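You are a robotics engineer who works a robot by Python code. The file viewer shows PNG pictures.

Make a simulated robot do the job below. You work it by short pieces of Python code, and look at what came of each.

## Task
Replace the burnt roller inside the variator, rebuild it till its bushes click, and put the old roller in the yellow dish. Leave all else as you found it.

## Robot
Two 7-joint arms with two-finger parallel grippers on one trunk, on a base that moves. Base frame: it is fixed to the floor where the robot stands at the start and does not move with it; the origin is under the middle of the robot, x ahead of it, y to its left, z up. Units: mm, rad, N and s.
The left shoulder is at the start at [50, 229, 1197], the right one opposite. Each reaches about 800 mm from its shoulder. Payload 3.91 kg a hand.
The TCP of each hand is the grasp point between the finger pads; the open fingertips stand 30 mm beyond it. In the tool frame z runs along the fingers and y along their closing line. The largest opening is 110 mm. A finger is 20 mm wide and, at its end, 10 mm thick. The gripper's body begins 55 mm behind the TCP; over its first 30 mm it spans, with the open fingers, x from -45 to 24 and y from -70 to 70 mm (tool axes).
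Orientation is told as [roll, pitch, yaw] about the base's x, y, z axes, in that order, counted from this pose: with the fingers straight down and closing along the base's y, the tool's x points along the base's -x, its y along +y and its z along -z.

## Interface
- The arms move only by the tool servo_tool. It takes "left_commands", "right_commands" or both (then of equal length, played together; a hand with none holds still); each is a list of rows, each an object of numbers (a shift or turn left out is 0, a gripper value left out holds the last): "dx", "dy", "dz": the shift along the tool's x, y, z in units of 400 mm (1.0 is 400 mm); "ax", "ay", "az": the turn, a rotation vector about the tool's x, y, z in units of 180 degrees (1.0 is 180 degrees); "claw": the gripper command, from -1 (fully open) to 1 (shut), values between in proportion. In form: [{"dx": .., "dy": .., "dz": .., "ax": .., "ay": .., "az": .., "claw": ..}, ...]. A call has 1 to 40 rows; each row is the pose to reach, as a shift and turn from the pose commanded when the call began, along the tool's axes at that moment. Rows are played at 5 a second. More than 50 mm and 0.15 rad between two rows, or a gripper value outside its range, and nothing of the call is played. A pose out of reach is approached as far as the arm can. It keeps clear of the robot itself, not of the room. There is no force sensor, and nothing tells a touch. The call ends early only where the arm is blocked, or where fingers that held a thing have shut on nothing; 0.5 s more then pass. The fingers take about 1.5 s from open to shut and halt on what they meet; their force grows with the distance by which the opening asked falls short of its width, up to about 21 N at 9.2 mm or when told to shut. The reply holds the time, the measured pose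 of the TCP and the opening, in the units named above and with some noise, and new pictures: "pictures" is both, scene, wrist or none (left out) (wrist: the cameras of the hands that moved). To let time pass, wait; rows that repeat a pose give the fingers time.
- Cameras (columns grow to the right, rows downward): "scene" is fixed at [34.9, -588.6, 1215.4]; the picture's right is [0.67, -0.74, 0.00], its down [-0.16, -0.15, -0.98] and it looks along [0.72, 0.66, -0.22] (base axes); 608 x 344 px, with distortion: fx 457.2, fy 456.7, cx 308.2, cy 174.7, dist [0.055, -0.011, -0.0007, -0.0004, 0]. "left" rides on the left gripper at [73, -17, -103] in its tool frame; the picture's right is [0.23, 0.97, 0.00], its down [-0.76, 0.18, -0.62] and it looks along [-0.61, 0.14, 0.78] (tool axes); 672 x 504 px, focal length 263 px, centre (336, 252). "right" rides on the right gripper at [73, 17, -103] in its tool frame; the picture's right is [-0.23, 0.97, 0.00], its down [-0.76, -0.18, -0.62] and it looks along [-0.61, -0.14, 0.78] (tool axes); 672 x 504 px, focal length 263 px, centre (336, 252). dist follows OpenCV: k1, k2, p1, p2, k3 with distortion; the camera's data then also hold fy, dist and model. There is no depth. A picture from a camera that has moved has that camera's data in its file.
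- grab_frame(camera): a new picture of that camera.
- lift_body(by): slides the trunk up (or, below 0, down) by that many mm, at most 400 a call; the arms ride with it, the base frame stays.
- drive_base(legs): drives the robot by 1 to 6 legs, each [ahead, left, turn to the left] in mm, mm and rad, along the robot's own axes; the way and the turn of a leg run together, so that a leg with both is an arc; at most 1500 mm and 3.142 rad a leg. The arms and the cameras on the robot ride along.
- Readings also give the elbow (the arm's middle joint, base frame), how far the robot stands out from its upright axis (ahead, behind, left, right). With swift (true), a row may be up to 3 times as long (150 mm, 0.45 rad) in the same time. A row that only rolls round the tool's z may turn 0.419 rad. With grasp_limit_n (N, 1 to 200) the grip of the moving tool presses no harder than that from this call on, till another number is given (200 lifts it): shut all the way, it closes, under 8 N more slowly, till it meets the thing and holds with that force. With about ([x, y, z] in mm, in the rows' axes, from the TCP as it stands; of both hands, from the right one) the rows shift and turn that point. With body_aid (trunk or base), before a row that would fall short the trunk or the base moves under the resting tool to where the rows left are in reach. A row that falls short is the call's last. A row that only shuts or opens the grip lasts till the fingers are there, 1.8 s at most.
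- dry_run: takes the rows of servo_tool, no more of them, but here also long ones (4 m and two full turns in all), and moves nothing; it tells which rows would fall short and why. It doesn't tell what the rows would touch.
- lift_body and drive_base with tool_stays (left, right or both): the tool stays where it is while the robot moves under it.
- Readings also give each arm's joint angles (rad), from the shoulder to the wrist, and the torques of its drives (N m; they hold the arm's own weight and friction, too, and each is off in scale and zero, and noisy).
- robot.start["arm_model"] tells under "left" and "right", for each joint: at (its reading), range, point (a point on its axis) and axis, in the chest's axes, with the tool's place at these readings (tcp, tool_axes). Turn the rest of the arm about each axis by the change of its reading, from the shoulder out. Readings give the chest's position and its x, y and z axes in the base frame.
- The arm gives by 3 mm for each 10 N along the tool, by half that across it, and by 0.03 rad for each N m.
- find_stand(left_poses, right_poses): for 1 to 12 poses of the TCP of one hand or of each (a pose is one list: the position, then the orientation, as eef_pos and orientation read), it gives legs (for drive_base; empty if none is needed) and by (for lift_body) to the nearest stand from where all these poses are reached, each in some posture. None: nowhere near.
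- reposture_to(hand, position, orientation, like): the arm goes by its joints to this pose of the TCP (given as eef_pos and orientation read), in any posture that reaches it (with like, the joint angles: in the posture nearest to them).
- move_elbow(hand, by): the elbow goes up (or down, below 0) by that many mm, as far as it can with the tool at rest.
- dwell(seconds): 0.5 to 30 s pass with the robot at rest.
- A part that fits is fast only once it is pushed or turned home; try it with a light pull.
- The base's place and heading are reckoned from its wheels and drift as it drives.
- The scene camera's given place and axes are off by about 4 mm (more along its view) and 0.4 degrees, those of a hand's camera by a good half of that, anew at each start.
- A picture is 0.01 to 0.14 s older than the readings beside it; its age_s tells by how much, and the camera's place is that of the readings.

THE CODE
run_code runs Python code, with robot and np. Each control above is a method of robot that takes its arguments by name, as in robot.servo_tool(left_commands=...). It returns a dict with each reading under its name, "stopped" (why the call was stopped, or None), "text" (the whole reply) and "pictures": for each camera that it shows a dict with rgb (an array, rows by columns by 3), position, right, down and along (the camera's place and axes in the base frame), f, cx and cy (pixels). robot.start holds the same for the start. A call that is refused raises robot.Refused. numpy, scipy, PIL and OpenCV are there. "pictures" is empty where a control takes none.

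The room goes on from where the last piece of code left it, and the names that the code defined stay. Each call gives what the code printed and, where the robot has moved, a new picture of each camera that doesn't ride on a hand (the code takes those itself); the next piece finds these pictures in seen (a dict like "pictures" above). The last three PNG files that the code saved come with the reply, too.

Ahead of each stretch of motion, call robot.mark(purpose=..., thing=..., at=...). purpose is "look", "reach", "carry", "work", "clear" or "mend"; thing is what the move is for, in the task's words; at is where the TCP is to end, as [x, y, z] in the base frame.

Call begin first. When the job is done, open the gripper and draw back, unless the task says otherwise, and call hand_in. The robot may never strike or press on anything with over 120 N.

Request:
begin()

```text
The code runs in /workdir/runs/start0.
clock: 0.0
left_eef_pos: [522.5, 76.6, 1150.9]
left_orientation: [0.0, 0.0, 0.001]
left_opening: 110.0
left_joint angles: [1.908, 0.318, -1.639, 1.258, -1.276, 1.705, -2.192]
left_joint torques: [15.35, 1.25, 3.84, -1.44, 0.03, -0.01, -0.13]
left_elbow: [333.1, 307.7, 1294.3]
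right_eef_pos: [380.0, -292.8, 1099.9]
right_orientation: [0.0, 0.0, 0.0]
right_opening: 110.1
right_joint angles: [-0.436, 2.22, 0.494, 2.058, -1.059, 1.285, -2.431]
right_joint torques: [10.63, 8.12, 4.83, -1.99, 0.06, 0.07, -0.06]
right_elbow: [146.3, -470.5, 1365.7]
trunk travel left (down, up): [-417.0, 86.0]
robot x, y, heading: [1.5, -1.5, 0.001]
stands out: [570.0, 295.0, 371.0, 545.0]
chest position: [-0.4, -0.1, 1197.0]
chest axes: [[1.0, 0.0, 0.0], [0.0, 1.0, 0.0], [0.0, 0.0, 1.0]]
at 0 s; pictures: scene
```

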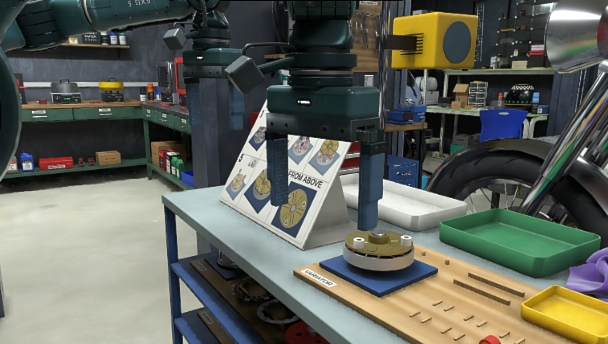

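```python
from PIL import Image
import json
print(robot.start.keys())
print({k:v for k,v in robot.start.items() if k not in ('pictures','text')})
def save(p,name,scale=1,crop=None):
    im=Image.fromarray(p['rgb'] if isinstance(p,dict) else p)
    if crop: im=im.crop(crop)
    if scale!=1: im=im.resize((int(im.width*scale),int(im.height*scale)),Image.LANCZOS)
    im.save(name)
P={}
for c in ['scene','left','right']:
    r=robot.grab_frame(camera=c)
    P[c]=r['pictures'][c]
    print({k:v for k,v in P[c].items() if k!='rgb'})
    save(P[c],c+'.png',2)
```

```text
dict_keys(['stopped', 'text', 'clock', 'left_eef_pos', 'left_orientation', 'left_opening', 'left_joint angles', 'left_joint torques', 'left_elbow', 'right_eef_pos', 'right_orientation', 'right_opening', 'right_joint angles', 'right_joint torques', 'right_elbow', 'trunk travel left (down, up)', 'robot x, y, heading', 'stands out', 'chest position', 'chest axes', 'pictures', 'arm_model'])
{'stopped': None, 'clock': 0.0, 'left_eef_pos': [522.5, 76.6, 1150.9], 'left_orientation': [0.0, 0.0, 0.001], 'left_opening': 110.0, 'left_joint angles': [1.908, 0.318, -1.639, 1.258, -1.276, 1.705, -2.192], 'left_joint torques': [15.35, 1.25, 3.84, -1.44, 0.03, -0.01, -0.13], 'left_elbow': [333.1, 307.7, 1294.3], 'right_eef_pos': [380.0, -292.8, 1099.9], 'right_orientation': [0.0, 0.0, 0.0], 'right_opening': 110.1, 'right_joint angles': [-0.436, 2.22, 0.494, 2.058, -1.059, 1.285, -2.431], 'right_joint torques': [10.63, 8.12, 4.83, -1.99, 0.06, 0.07, -0.06], 'right_elbow': [146.3, -470.5, 1365.7], 'trunk travel left (down, up)': [-417.0, 86.0], 'robot x, y, heading': [1.5, -1.5, 0.001], 'stands out': [570.0, 295.0, 371.0, 545.0], 'chest position': [-0.4, -0.1, 1197.0], 'chest axes': [[1.0, 0.0, 0.0], [0.0, 1.0, 0.0], [0.0, 0.0,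 1.0]], 'arm_model': {'left': {'at': [1.90834, 0.31817, -1.63956, 1.25803, -1.27653, 1.70466, -2.19266], 'range': [[-1.15192, 2.96706], [-0.40143, 2.56563], [-2.56563, 2.56563], [0.03491, 2.51327], [-2.86234, 2.86234], [-2.00713, 2.00713], [-3.00197, 3.00197]], 'point': [[50.0, 164.6, 0.0], [50.0, 229.0, 0.0], [133.4, 258.1, 29.3], [334.2, 307.0, 98.3], [404.7, 241.5, 116.8], [522.5, 77.2, 144.1], [522.5, 77.2, 89.1]], 'axis': [[0.0, -1.0, 0.0], [-0.3311, 0.0, 0.9436], [-0.8962, -0.3128, -0.3145], [0.3101, 0.0652, -0.9485], [-0.5775, 0.8054, -0.1334], [0.8127, 0.5827, 0.0], [0.0, 0.0, 1.0]], 'slides': [False, False, False, False, False, False, False], 'tcp': [522.5, 77.2, -45.9], 'tool_axes': [[-1.0, -0.0001, 0.0], [-0.0001, 1.0, 0.0], [0.0, 0.0, -1.0]]}, 'right': {'at': [-0.43686, 2.21936, 0.49463, 2.05757, -1.05889, 1.28421, -2.43072], 'range': [[-1.15192, 2.96706], [-0.40143, 2.56563], [-2.56563, 2.56563], [0.03491, 2.51327], [-2.86234, 2.86234], [-2.00713, 2.00713], [-3.00197, 3.00197]], 'point': [[50.0, -164.6, 0.0], [50.0, -229.0, 0.0], [73.8, -303.1, 50.9], [148.4, -470.3, 169.1], [231.6, -421.6, 151.4], [379.9, -293.9, 93.8], [379.9, -293.9, 38.8]], 'axis': [[0.0, -1.0, 0.0], [-0.9061, 0.0, 0.4231], [0.2556, -0.797, 0.5473], [-0.1332, 0.5316, 0.8364], [0.7268, 0.6262, -0.2822], [-0.6527, 0.7576, 0.0002], [0.0002, 0.0004, -1.0]], 'slides': [False, False, False, False, False, False, False], 'tcp': [379.9, -293.8, -96.2], 'tool_axes': [[-1.0, -0.0002, -0.0002], [-0.0002, 1.0, 0.0004], [0.0002, 0.0004, -1.0]]}}}
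{'position': array([  34.9, -588.6, 1215.4]), 'right': array([ 0.6746, -0.7381,  0.    ]), 'down': array([-0.162 , -0.1481, -0.9756]), 'along': array([ 0.7201,  0.6582, -0.2195]), 'f': 457.2, 'cx': 308.2, 'cy': 174.7, 'fy': 456.7, 'dist': array([ 0.055 , -0.011 , -0.0007, -0.0004,  0.    ]), 'model': 'radial', 'age_s': 0.075}
{'position': array([ 447.7,   60.7, 1253.4]), 'right': array([-2.275e-01,  9.738e-01, -8.000e-04]), 'down': array([0.7616, 0.1785, 0.623 ]), 'along': array([ 0.6068,  0.1412, -0.7822]), 'f': 263.4, 'cx': 336.0, 'cy': 252.0, 'age_s': 0.031}
{'position': array([ 306.4, -276.2, 1205.1]), 'right': array([ 2.257e-01,  9.742e-01, -8.000e-04]), 'down': array([ 0.7619, -0.1761,  0.6233]), 'along': array([ 0.6071, -0.1413, -0.782 ]), 'f': 263.4, 'cx': 336.0, 'cy': 252.0, 'age_s': 0.023}
at 0 s; pictures: scene.png, left.png, right.png
```

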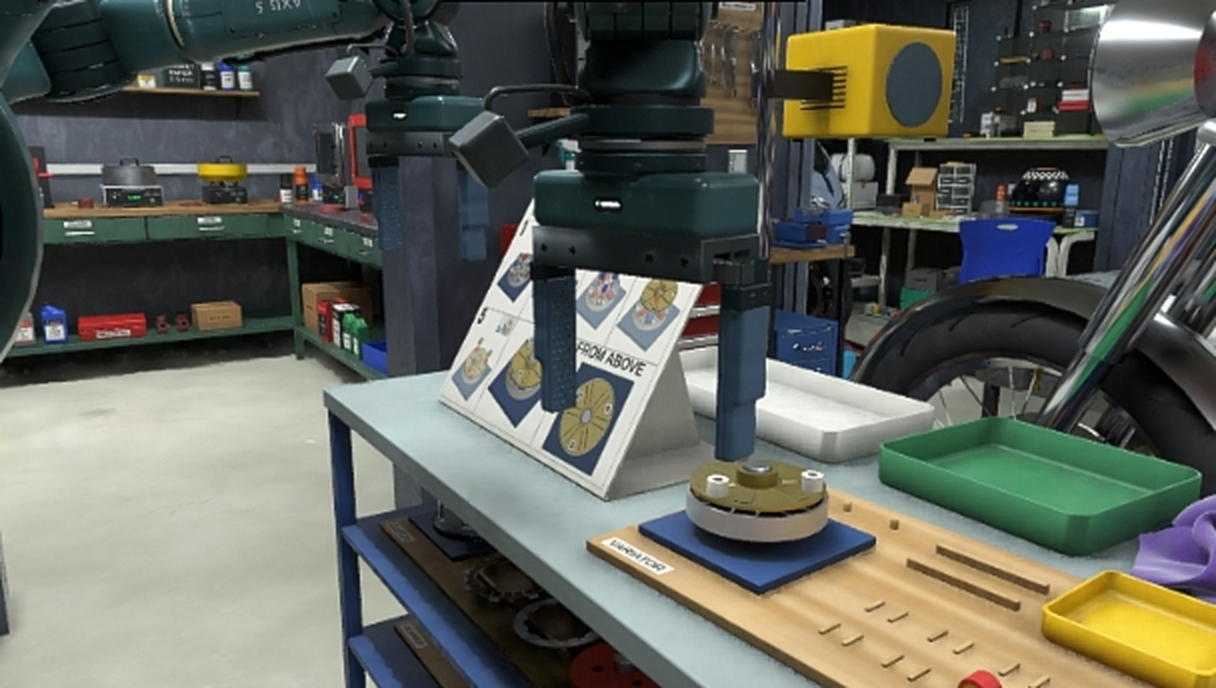

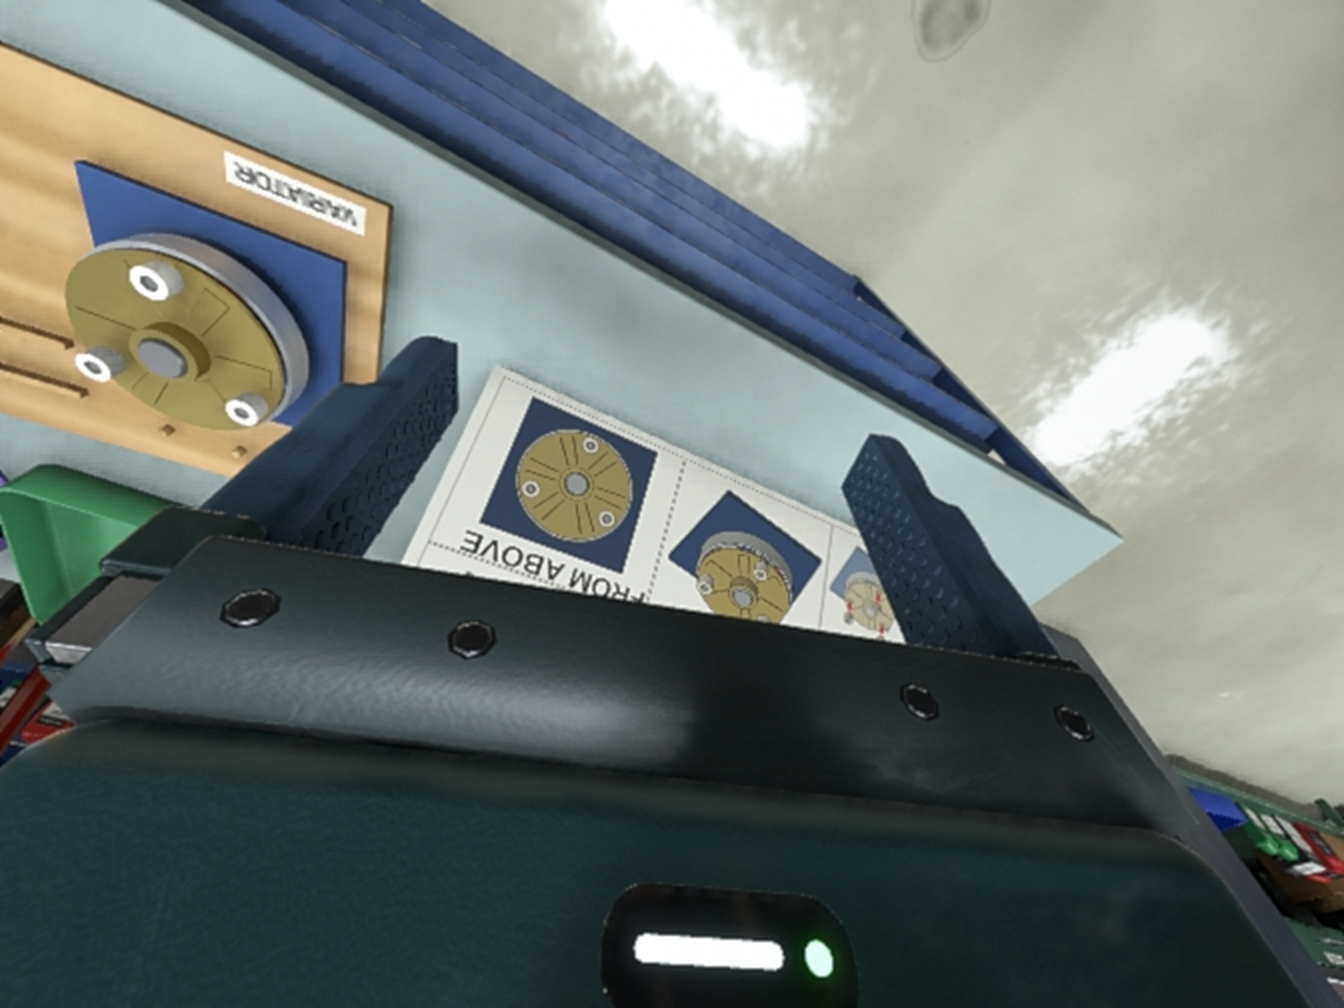

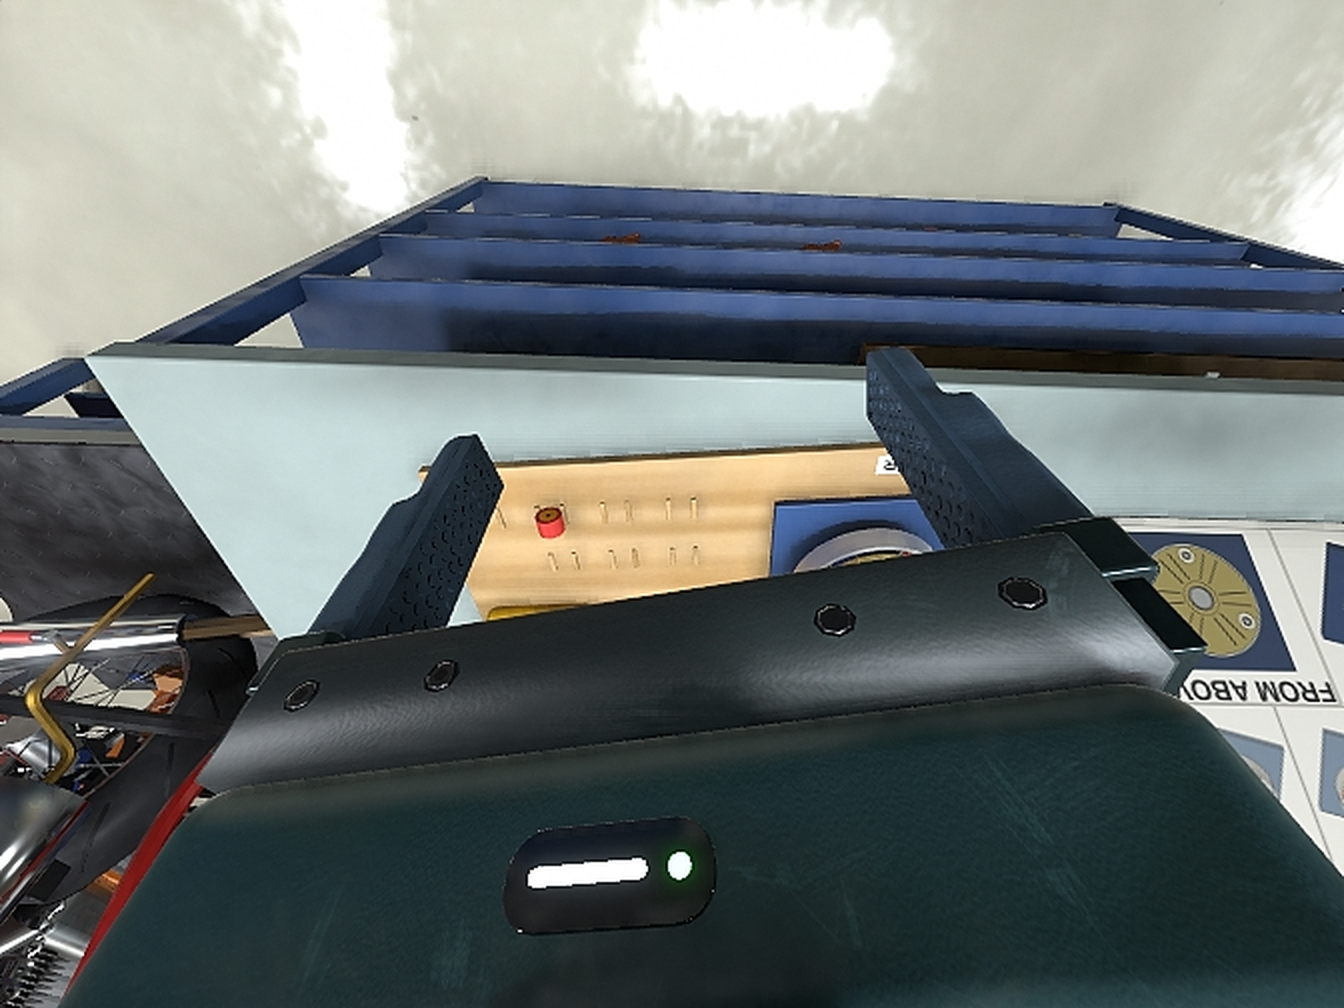

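```python
import cv2
def avg(c,n=8):
    fr=[robot.grab_frame(camera=c)['pictures'][c] for i in range(n)]
    p=dict(fr[-1]); p['rgb']=np.clip(np.mean([f['rgb'].astype(float) for f in fr],0)+.5,0,255).astype(np.uint8)
    for k in ['position','right','down','along']:
        p[k]=np.mean([f[k] for f in fr],0)
    return p
S0=avg('scene'); L0=avg('left'); R0=avg('right')
save(S0,'a.png',7,(210,90,370,260))
save(S0,'b.png',4,(280,180,608,344))
Image.fromarray(L0['rgb']).crop((0,30,480,340)).rotate(180).resize((1440,930),Image.LANCZOS).save('c.png')
print(robot.grab_frame(camera='left')['text'])
```

```text
taken
at 0 s; pictures: a.png, b.png, c.png
```

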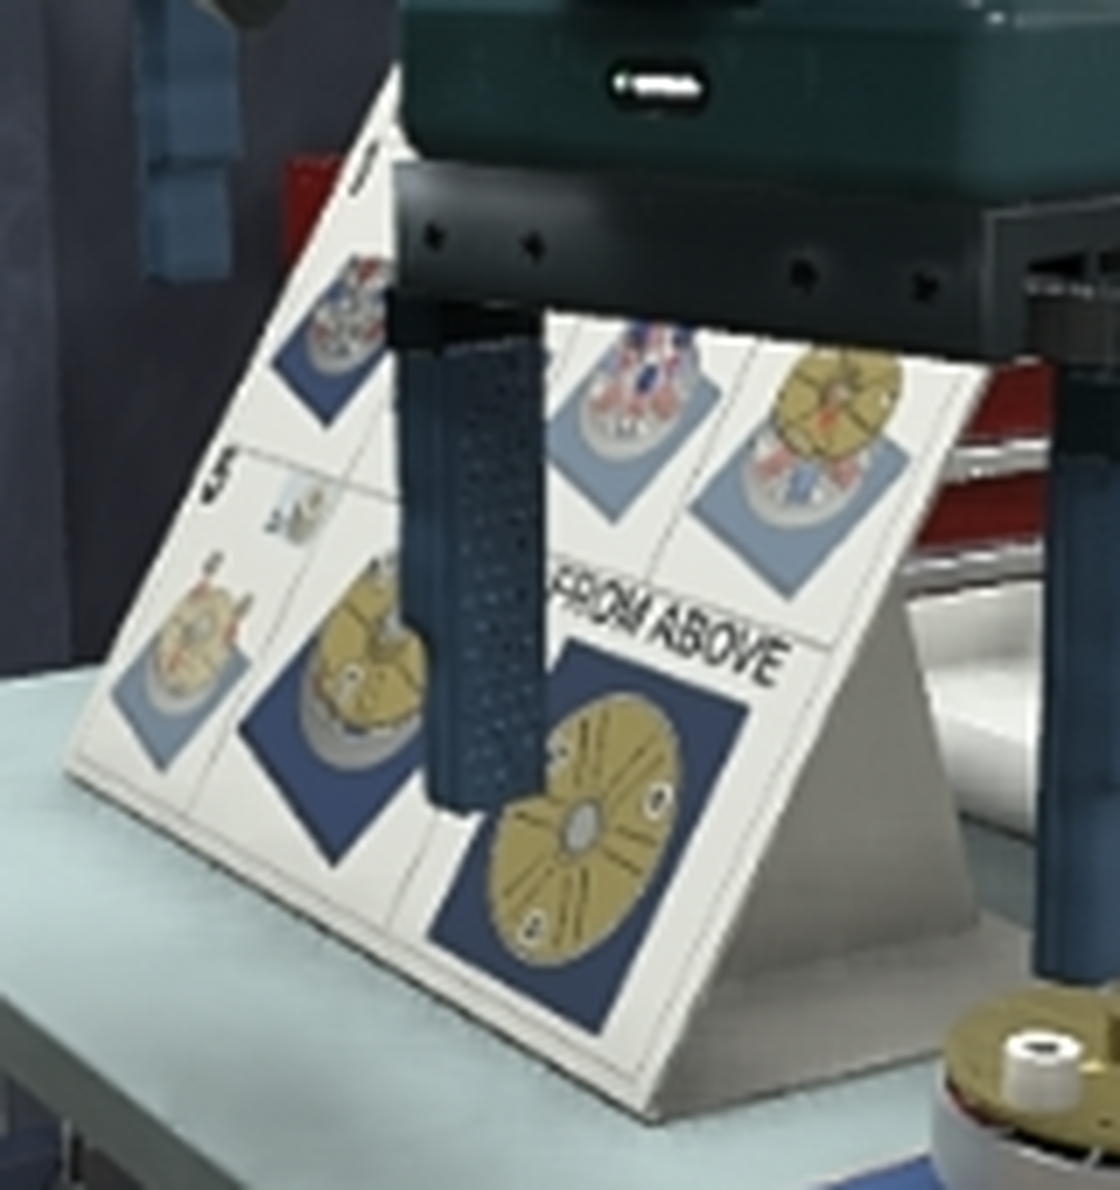

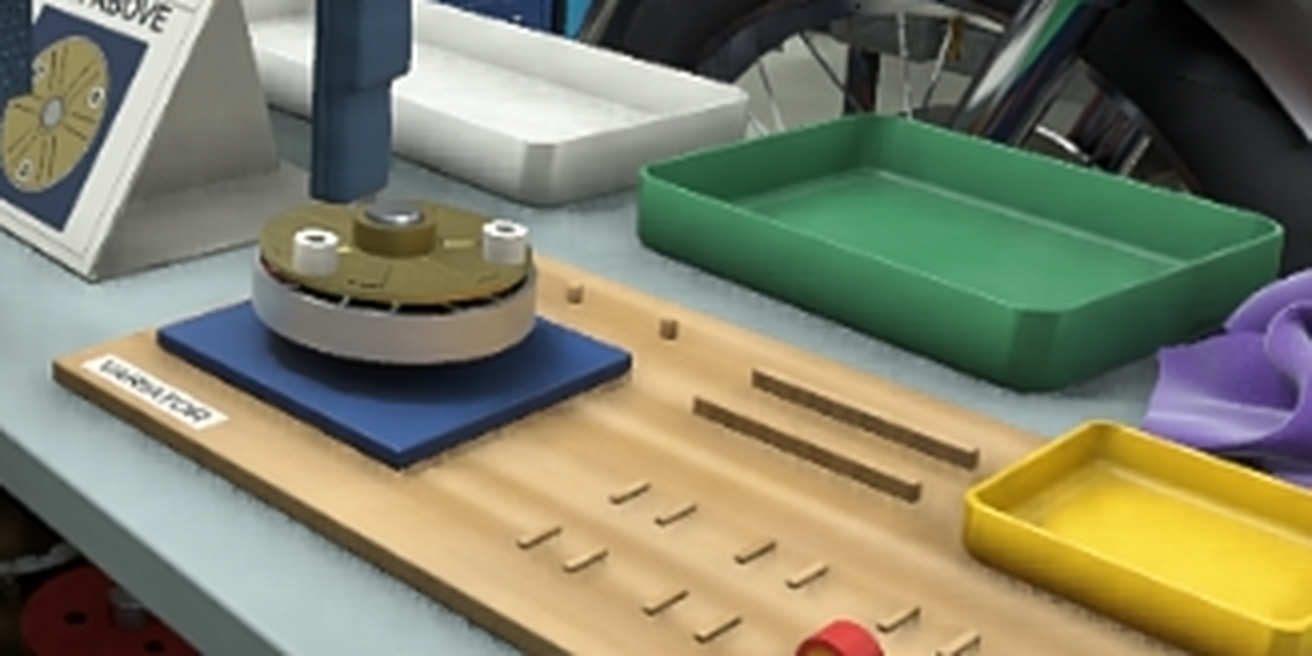

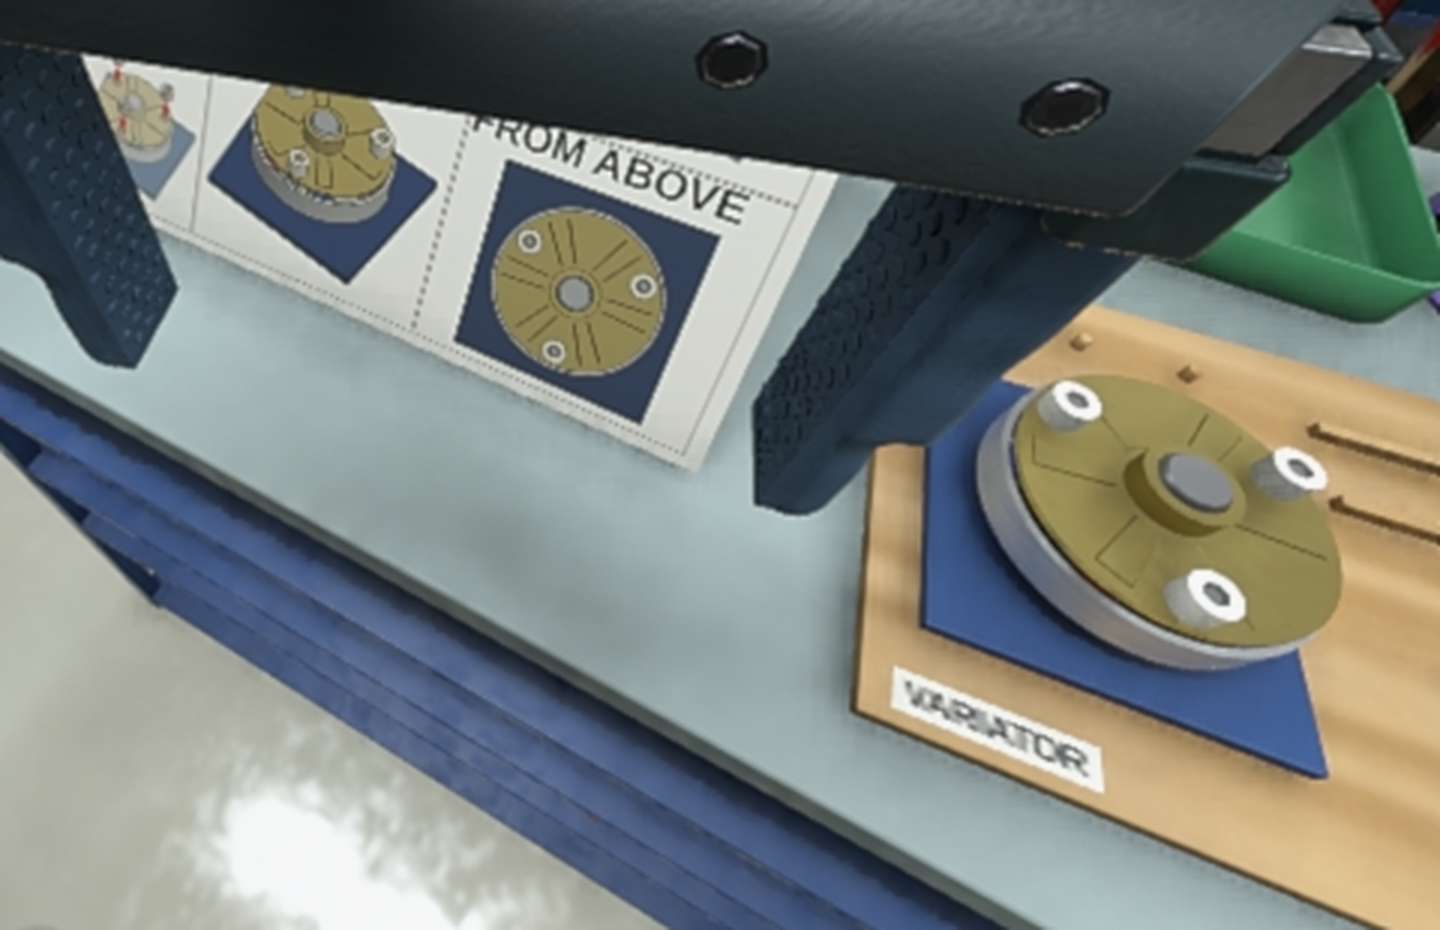

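```python
from scipy.spatial.transform import Rotation as Rot
from scipy.optimize import least_squares
np.set_printoptions(precision=2,suppress=True,linewidth=160)
def ray(p,u,v):
    if 'dist' in p:
        K=np.array([[p['f'],0,p['cx']],[0,p['fy'],p['cy']],[0,0,1]])
        x,y=cv2.undistortPoints(np.array([[[u,v]]],float),K,np.array(p['dist']))[0,0]
    else:
        x=(u-p['cx'])/p['f']; y=(v-p['cy'])/p['f']
    d=x*np.array(p['right'])+y*np.array(p['down'])+np.array(p['along'])
    return np.array(p['position'],float),d/np.linalg.norm(d)
def proj(p,X):
    X=np.atleast_2d(X)-p['position']
    c=np.stack([X@p['right'],X@p['down'],X@p['along']],1)
    if 'dist' in p:
        K=np.array([[p['f'],0,p['cx']],[0,p['fy'],p['cy']],[0,0,1]])
        return cv2.projectPoints(c,np.zeros(3),np.zeros(3),K,np.array(p['dist']))[0][:,0]
    return np.stack([p['cx']+p['f']*c[:,0]/c[:,2],p['cy']+p['f']*c[:,1]/c[:,2]],1)
def tri(obs):
    A=np.zeros((3,3));b=np.zeros(3);rs=[]
    for p,u,v in obs:
        o,d=ray(p,u,v);M=np.eye(3)-np.outer(d,d);A+=M;b+=M@o;rs.append((o,M))
    X=np.linalg.solve(A,b)
    return X,np.array([np.linalg.norm(M@(X-o)) for o,M in rs])
def onz(p,u,v,z):
    o,d=ray(p,u,v);return o+d*(z-o[2])/d[2]
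sb=lambda x,y:(S0,280+x/4-.5,180+y/4-.5)
lc=lambda x,y:(L0,480-x/3-.5,340-y/3-.5)
for n,a,b in [('shaft',(394,213),(1198,481)),('bushA near',(316,238),(1216,594)),('bushB right',(506,229),(1300,469)),('blue near-left top',(158,332),(924,624)),('blue near-right',(401,456),(1327,773)),('board corner',(54,364),(855,708)),('peg2',(575,288),(1083,339)),('peg3',(669,322),(1189,371)),('card corner',(92,279),(695,469)),('rail1',(697,400),(1337,500)),('rail2',(756,372),(1315,426))]:
    print(n,*tri([sb(*a),lc(*b)]))
```

```text
shaft [ 633.56 -197.53  961.86] [2.71 2.71]
bushA near [ 589.82 -190.24  960.8 ] [2.07 2.07]
bushB right [ 649.22 -239.37  960.97] [2.19 2.19]
blue near-left top [ 577.92 -118.36  903.31] [1.34 1.34]
blue near-right [ 555.61 -255.2   904.02] [2.53 2.53]
board corner [542.09 -92.14 892.69] [1.16 1.16]
peg2 [ 745.46 -220.55  902.26] [2.49 2.49]
peg3 [ 737.39 -268.58  902.2 ] [1.91 1.91]
card corner [634.16 -28.21 885.96] [1.8 1.8]
rail1 [ 676.95 -310.04  901.68] [2.67 2.67]
rail2 [ 716.17 -316.25  902.25] [2.76 2.76]
at 0 s; pictures: none, as the robot has not moved
```

```python
print('table edge L', onz(L0,1122/2,539/2,885), onz(L0,200/2,10/2,885))
print('table edge R', onz(R0,88/2,357/2,885), onz(R0,1340/2,392/2,885))
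print('scene table corner',onz(S0,162,196,885),onz(S0,350,343,885))
print('card', onz(S0,219.3,200.3,886), onz(S0,303,249.6,886), onz(S0,349.5,221,886))
# card top: in the plane of its left side
a=onz(S0,219.3,200.3,886); b=onz(S0,303,249.6,886); e=(a-b)/np.linalg.norm(a-b)
o,d=ray(S0,267,99); print(o+d*((a-o)@e)/(d@e))
o,d=ray(S0,351,142); print(o+d*((b-o)@e)/(d@e))
o,d=ray(S0,339,175); print(o+d*((b-o)@e)/(d@e))
print('spare',tri([(S0,490,342),(R0,550/2,522/2)]))
print('yellow',[onz(*sb(x,y),915) for x,y in [(968,500),(1100,422),(1300,630)]])
print('cradles',[onz(*sb(x,y),897) for x,y in [(540,537),(586,559),(630,492),(676,514),(665,601),(756,551),(898,618)]])
poses=[[590,-190,975,0,0,0],[650,-240,975,0,0,0],[665,-160,975,0,0,0],[753,-172,925,0,0,0],[737,-268,925,0,0,0],[690,-360,935,0,0,0],[753,-172,1030,0,0,0],[540,-460,925,0,0,0],[660,-520,950,0,0,0]]
r=robot.find_stand(right_poses=poses); print(r['text'])
save(S0,'a.png',4,(340,0,608,200))
```

```text
table edge L [677.77 550.03 885.  ] [ 473.72 -181.72  885.  ]
table edge R [ 354.76 -669.06  885.  ] [562.09 119.4  885.  ]
scene table corner [656.39 516.8  885.  ] [ 448.66 -280.94  885.  ]
card [732.15 364.54 886.  ] [630.54 -30.81 886.  ] [826.05   8.   886.  ]
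[ 874.59  327.93 1144.22]
[ 737.61  -58.33 1083.03]
[ 710.73  -51.43 1021.02]
spare (array([ 531.06, -420.35,  909.75]), array([0.85, 0.85]))
yellow [array([ 635.03, -419.79,  915.  ]), array([ 726.28, -434.42,  915.  ]), array([ 621.84, -513.36,  915.  ])]
cradles [array([ 546.59, -314.48,  897.  ]), array([ 544.46, -332.52,  897.  ]), array([ 595.54, -322.05,  897.  ]), array([ 592.18, -340.73,  897.  ]), array([ 538.81, -362.73,  897.  ]), array([ 587.5 , -370.82,  897.  ]), array([ 579.34, -419.06,  897.  ])]
legs: [[150.0, -75.0, 0.0], [0.0, 0.0, 0.524]]
by: 0.0
at 0 s; pictures: scene, a.png
```

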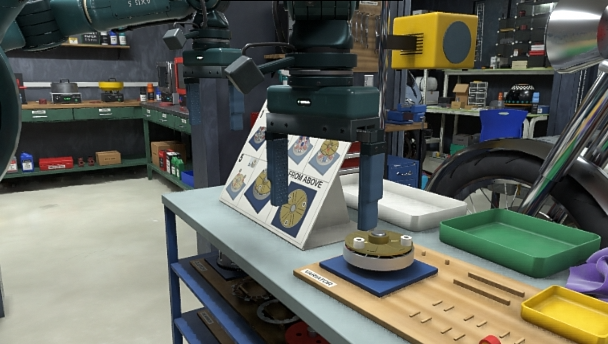

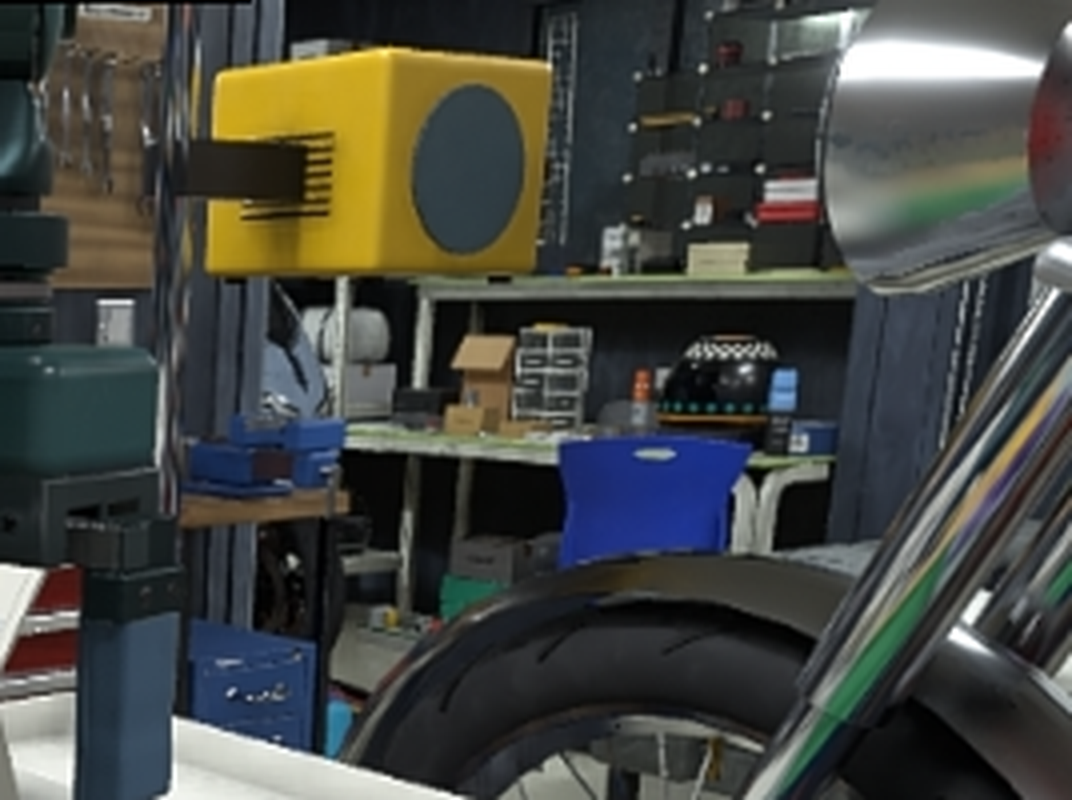

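```python
for i in range(4):
    r=robot.grab_frame(camera='right'); p=r['pictures']['right']; print(r.keys(), p['position'], p['right']*100,p['along']*100)
a=robot.grab_frame(camera='right')['pictures']['right']['rgb'].astype(float); b=robot.grab_frame(camera='right')['pictures']['right']['rgb'].astype(float)
print(np.std(a-b))
print([m for m in dir(robot) if not m.startswith('_')])
save(L0,'a.png',8,(20,100,170,230))
save(S0,'b.png',12,(335,220,425,285))
save(R0,'c.png',14,(245,240,305,290))
```

```text
dict_keys(['stopped', 'text', 'taken', 'pictures']) [ 306.4 -276.2 1205.1] [22.57 97.42 -0.08] [ 60.71 -14.13 -78.2 ]
dict_keys(['stopped', 'text', 'taken', 'pictures']) [ 306.4 -276.2 1205.1] [22.57 97.42 -0.08] [ 60.71 -14.13 -78.2 ]
dict_keys(['stopped', 'text', 'taken', 'pictures']) [ 306.4 -276.2 1205.1] [22.57 97.42 -0.08] [ 60.71 -14.13 -78.2 ]
dict_keys(['stopped', 'text', 'taken', 'pictures']) [ 306.4 -276.2 1205.1] [22.57 97.42 -0.08] [ 60.71 -14.13 -78.2 ]
13.201354245751356
['Refused', 'start']
at 0 s; pictures: a.png, b.png, c.png
```

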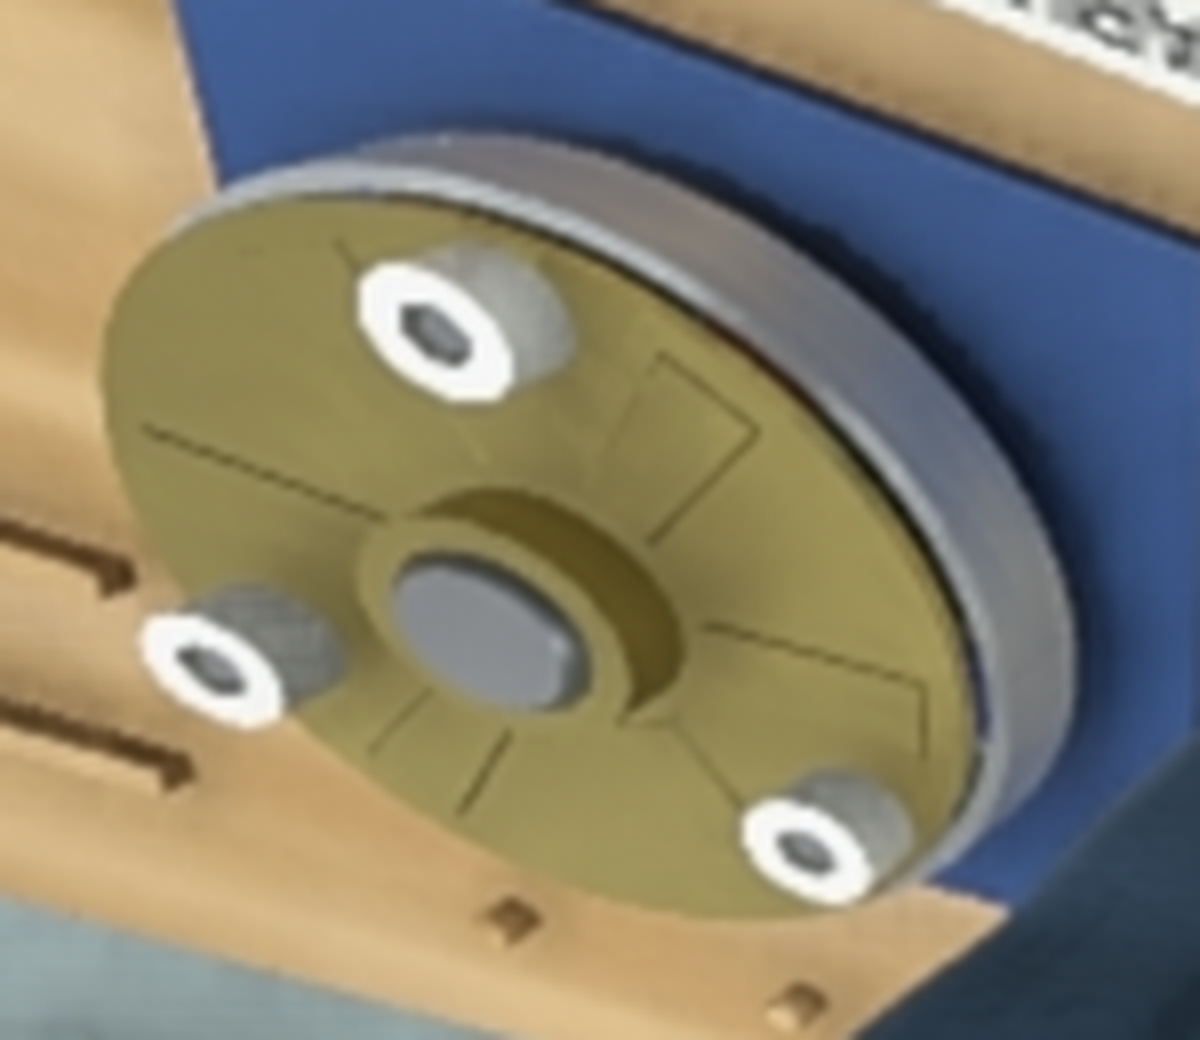

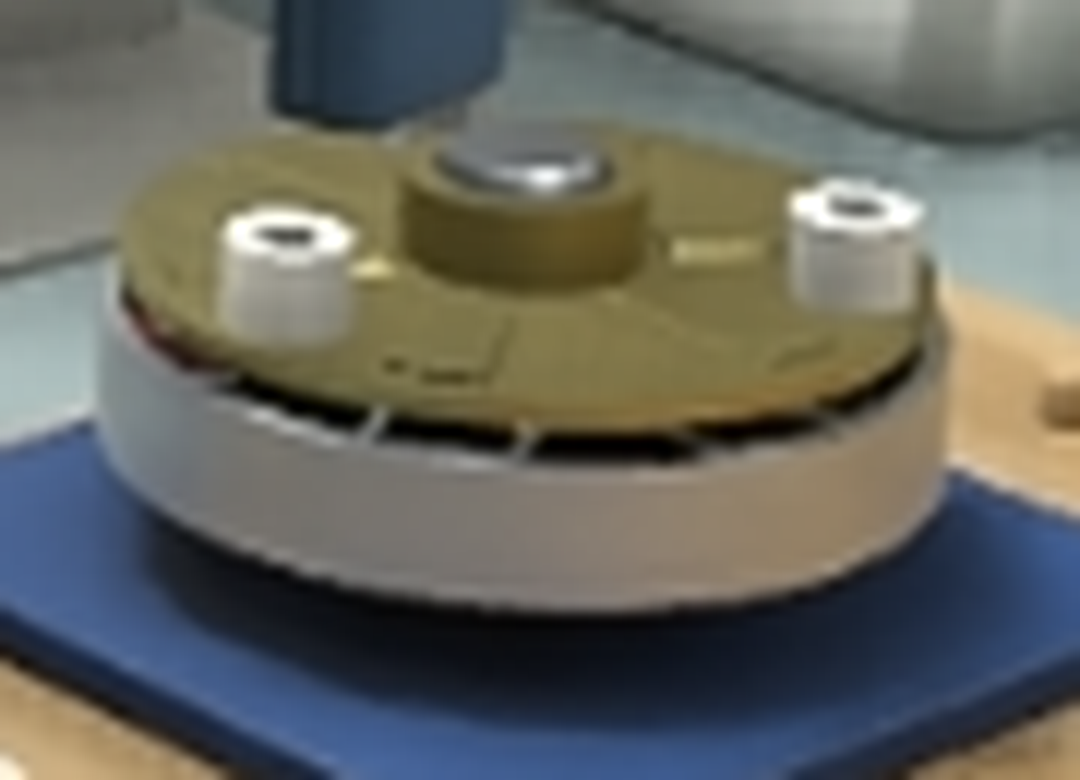

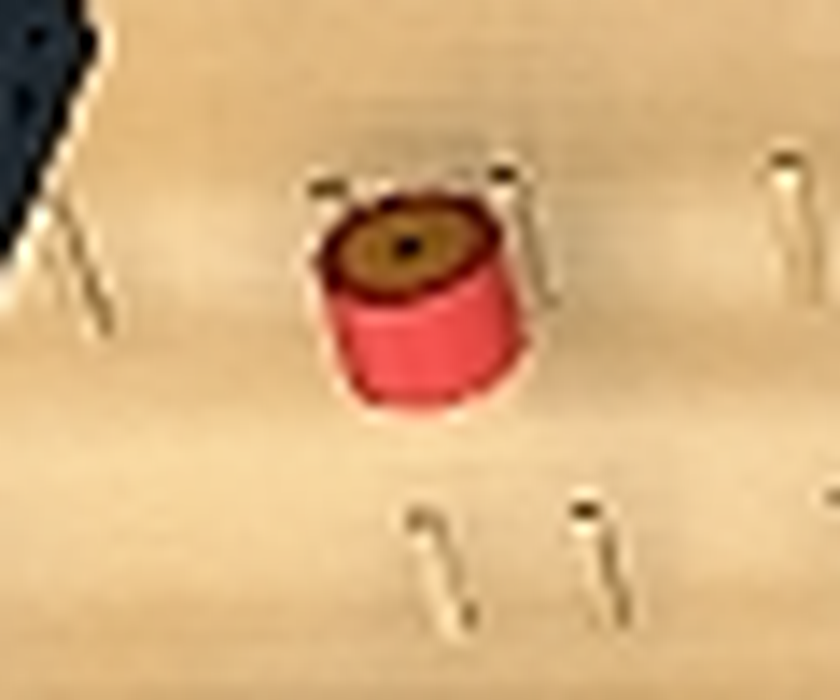

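```python
robot.mark(purpose='reach',thing='variator bushes',at=[510,-293,1100])
r=robot.drive_base(legs=[[130,0,0]]); print(r['text'])
last=r
S1=avg('scene'); L1=avg('left'); R1=avg('right',12)
print(R1['position'],L1['position'])
def up(p,name,scale=2,crop=None):
    im=Image.fromarray(p['rgb'])
    if crop: im=im.crop(crop)
    im.rotate(180).resize((int(im.width*scale),int(im.height*scale)),Image.LANCZOS).save(name)
save(S1,'a.png',7,(210,80,380,260)); save(L1,'b.png',2); save(R1,'c.png',2)
```

```text
clock: 1.6
left_eef_pos: [652.6, 75.6, 1149.8]
left_orientation: [-0.001, 0.0, -0.003]
left_opening: 110.0
left_joint angles: [1.908, 0.318, -1.639, 1.258, -1.276, 1.705, -2.192]
left_joint torques: [15.13, 1.97, 4.04, -1.81, 0.0, 0.01, -0.19]
left_elbow: [463.7, 304.2, 1296.0]
right_eef_pos: [509.7, -294.2, 1098.7]
right_orientation: [0.002, 0.001, -0.003]
right_opening: 110.1
right_joint angles: [-0.436, 2.22, 0.494, 2.058, -1.059, 1.285, -2.431]
right_joint torques: [10.71, 7.67, 4.91, -1.98, 0.1, 0.08, -0.09]
right_elbow: [277.2, -469.3, 1362.2]
trunk travel left (down, up): [-417.0, 86.0]
robot x, y, heading: [126.9, 0.9, -0.002]
stands out: [571.0, 295.0, 371.0, 545.0]
chest position: [130.0, -0.5, 1196.5]
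chest axes: [[1.0, -0.0031, -0.0007], [0.0031, 1.0, 0.0], [0.0007, 0.0, 1.0]]
[ 435.8 -278.6 1204.6] [ 577.3   60.  1253.1]
at 2 s; pictures: scene, a.png, b.png, c.png
```

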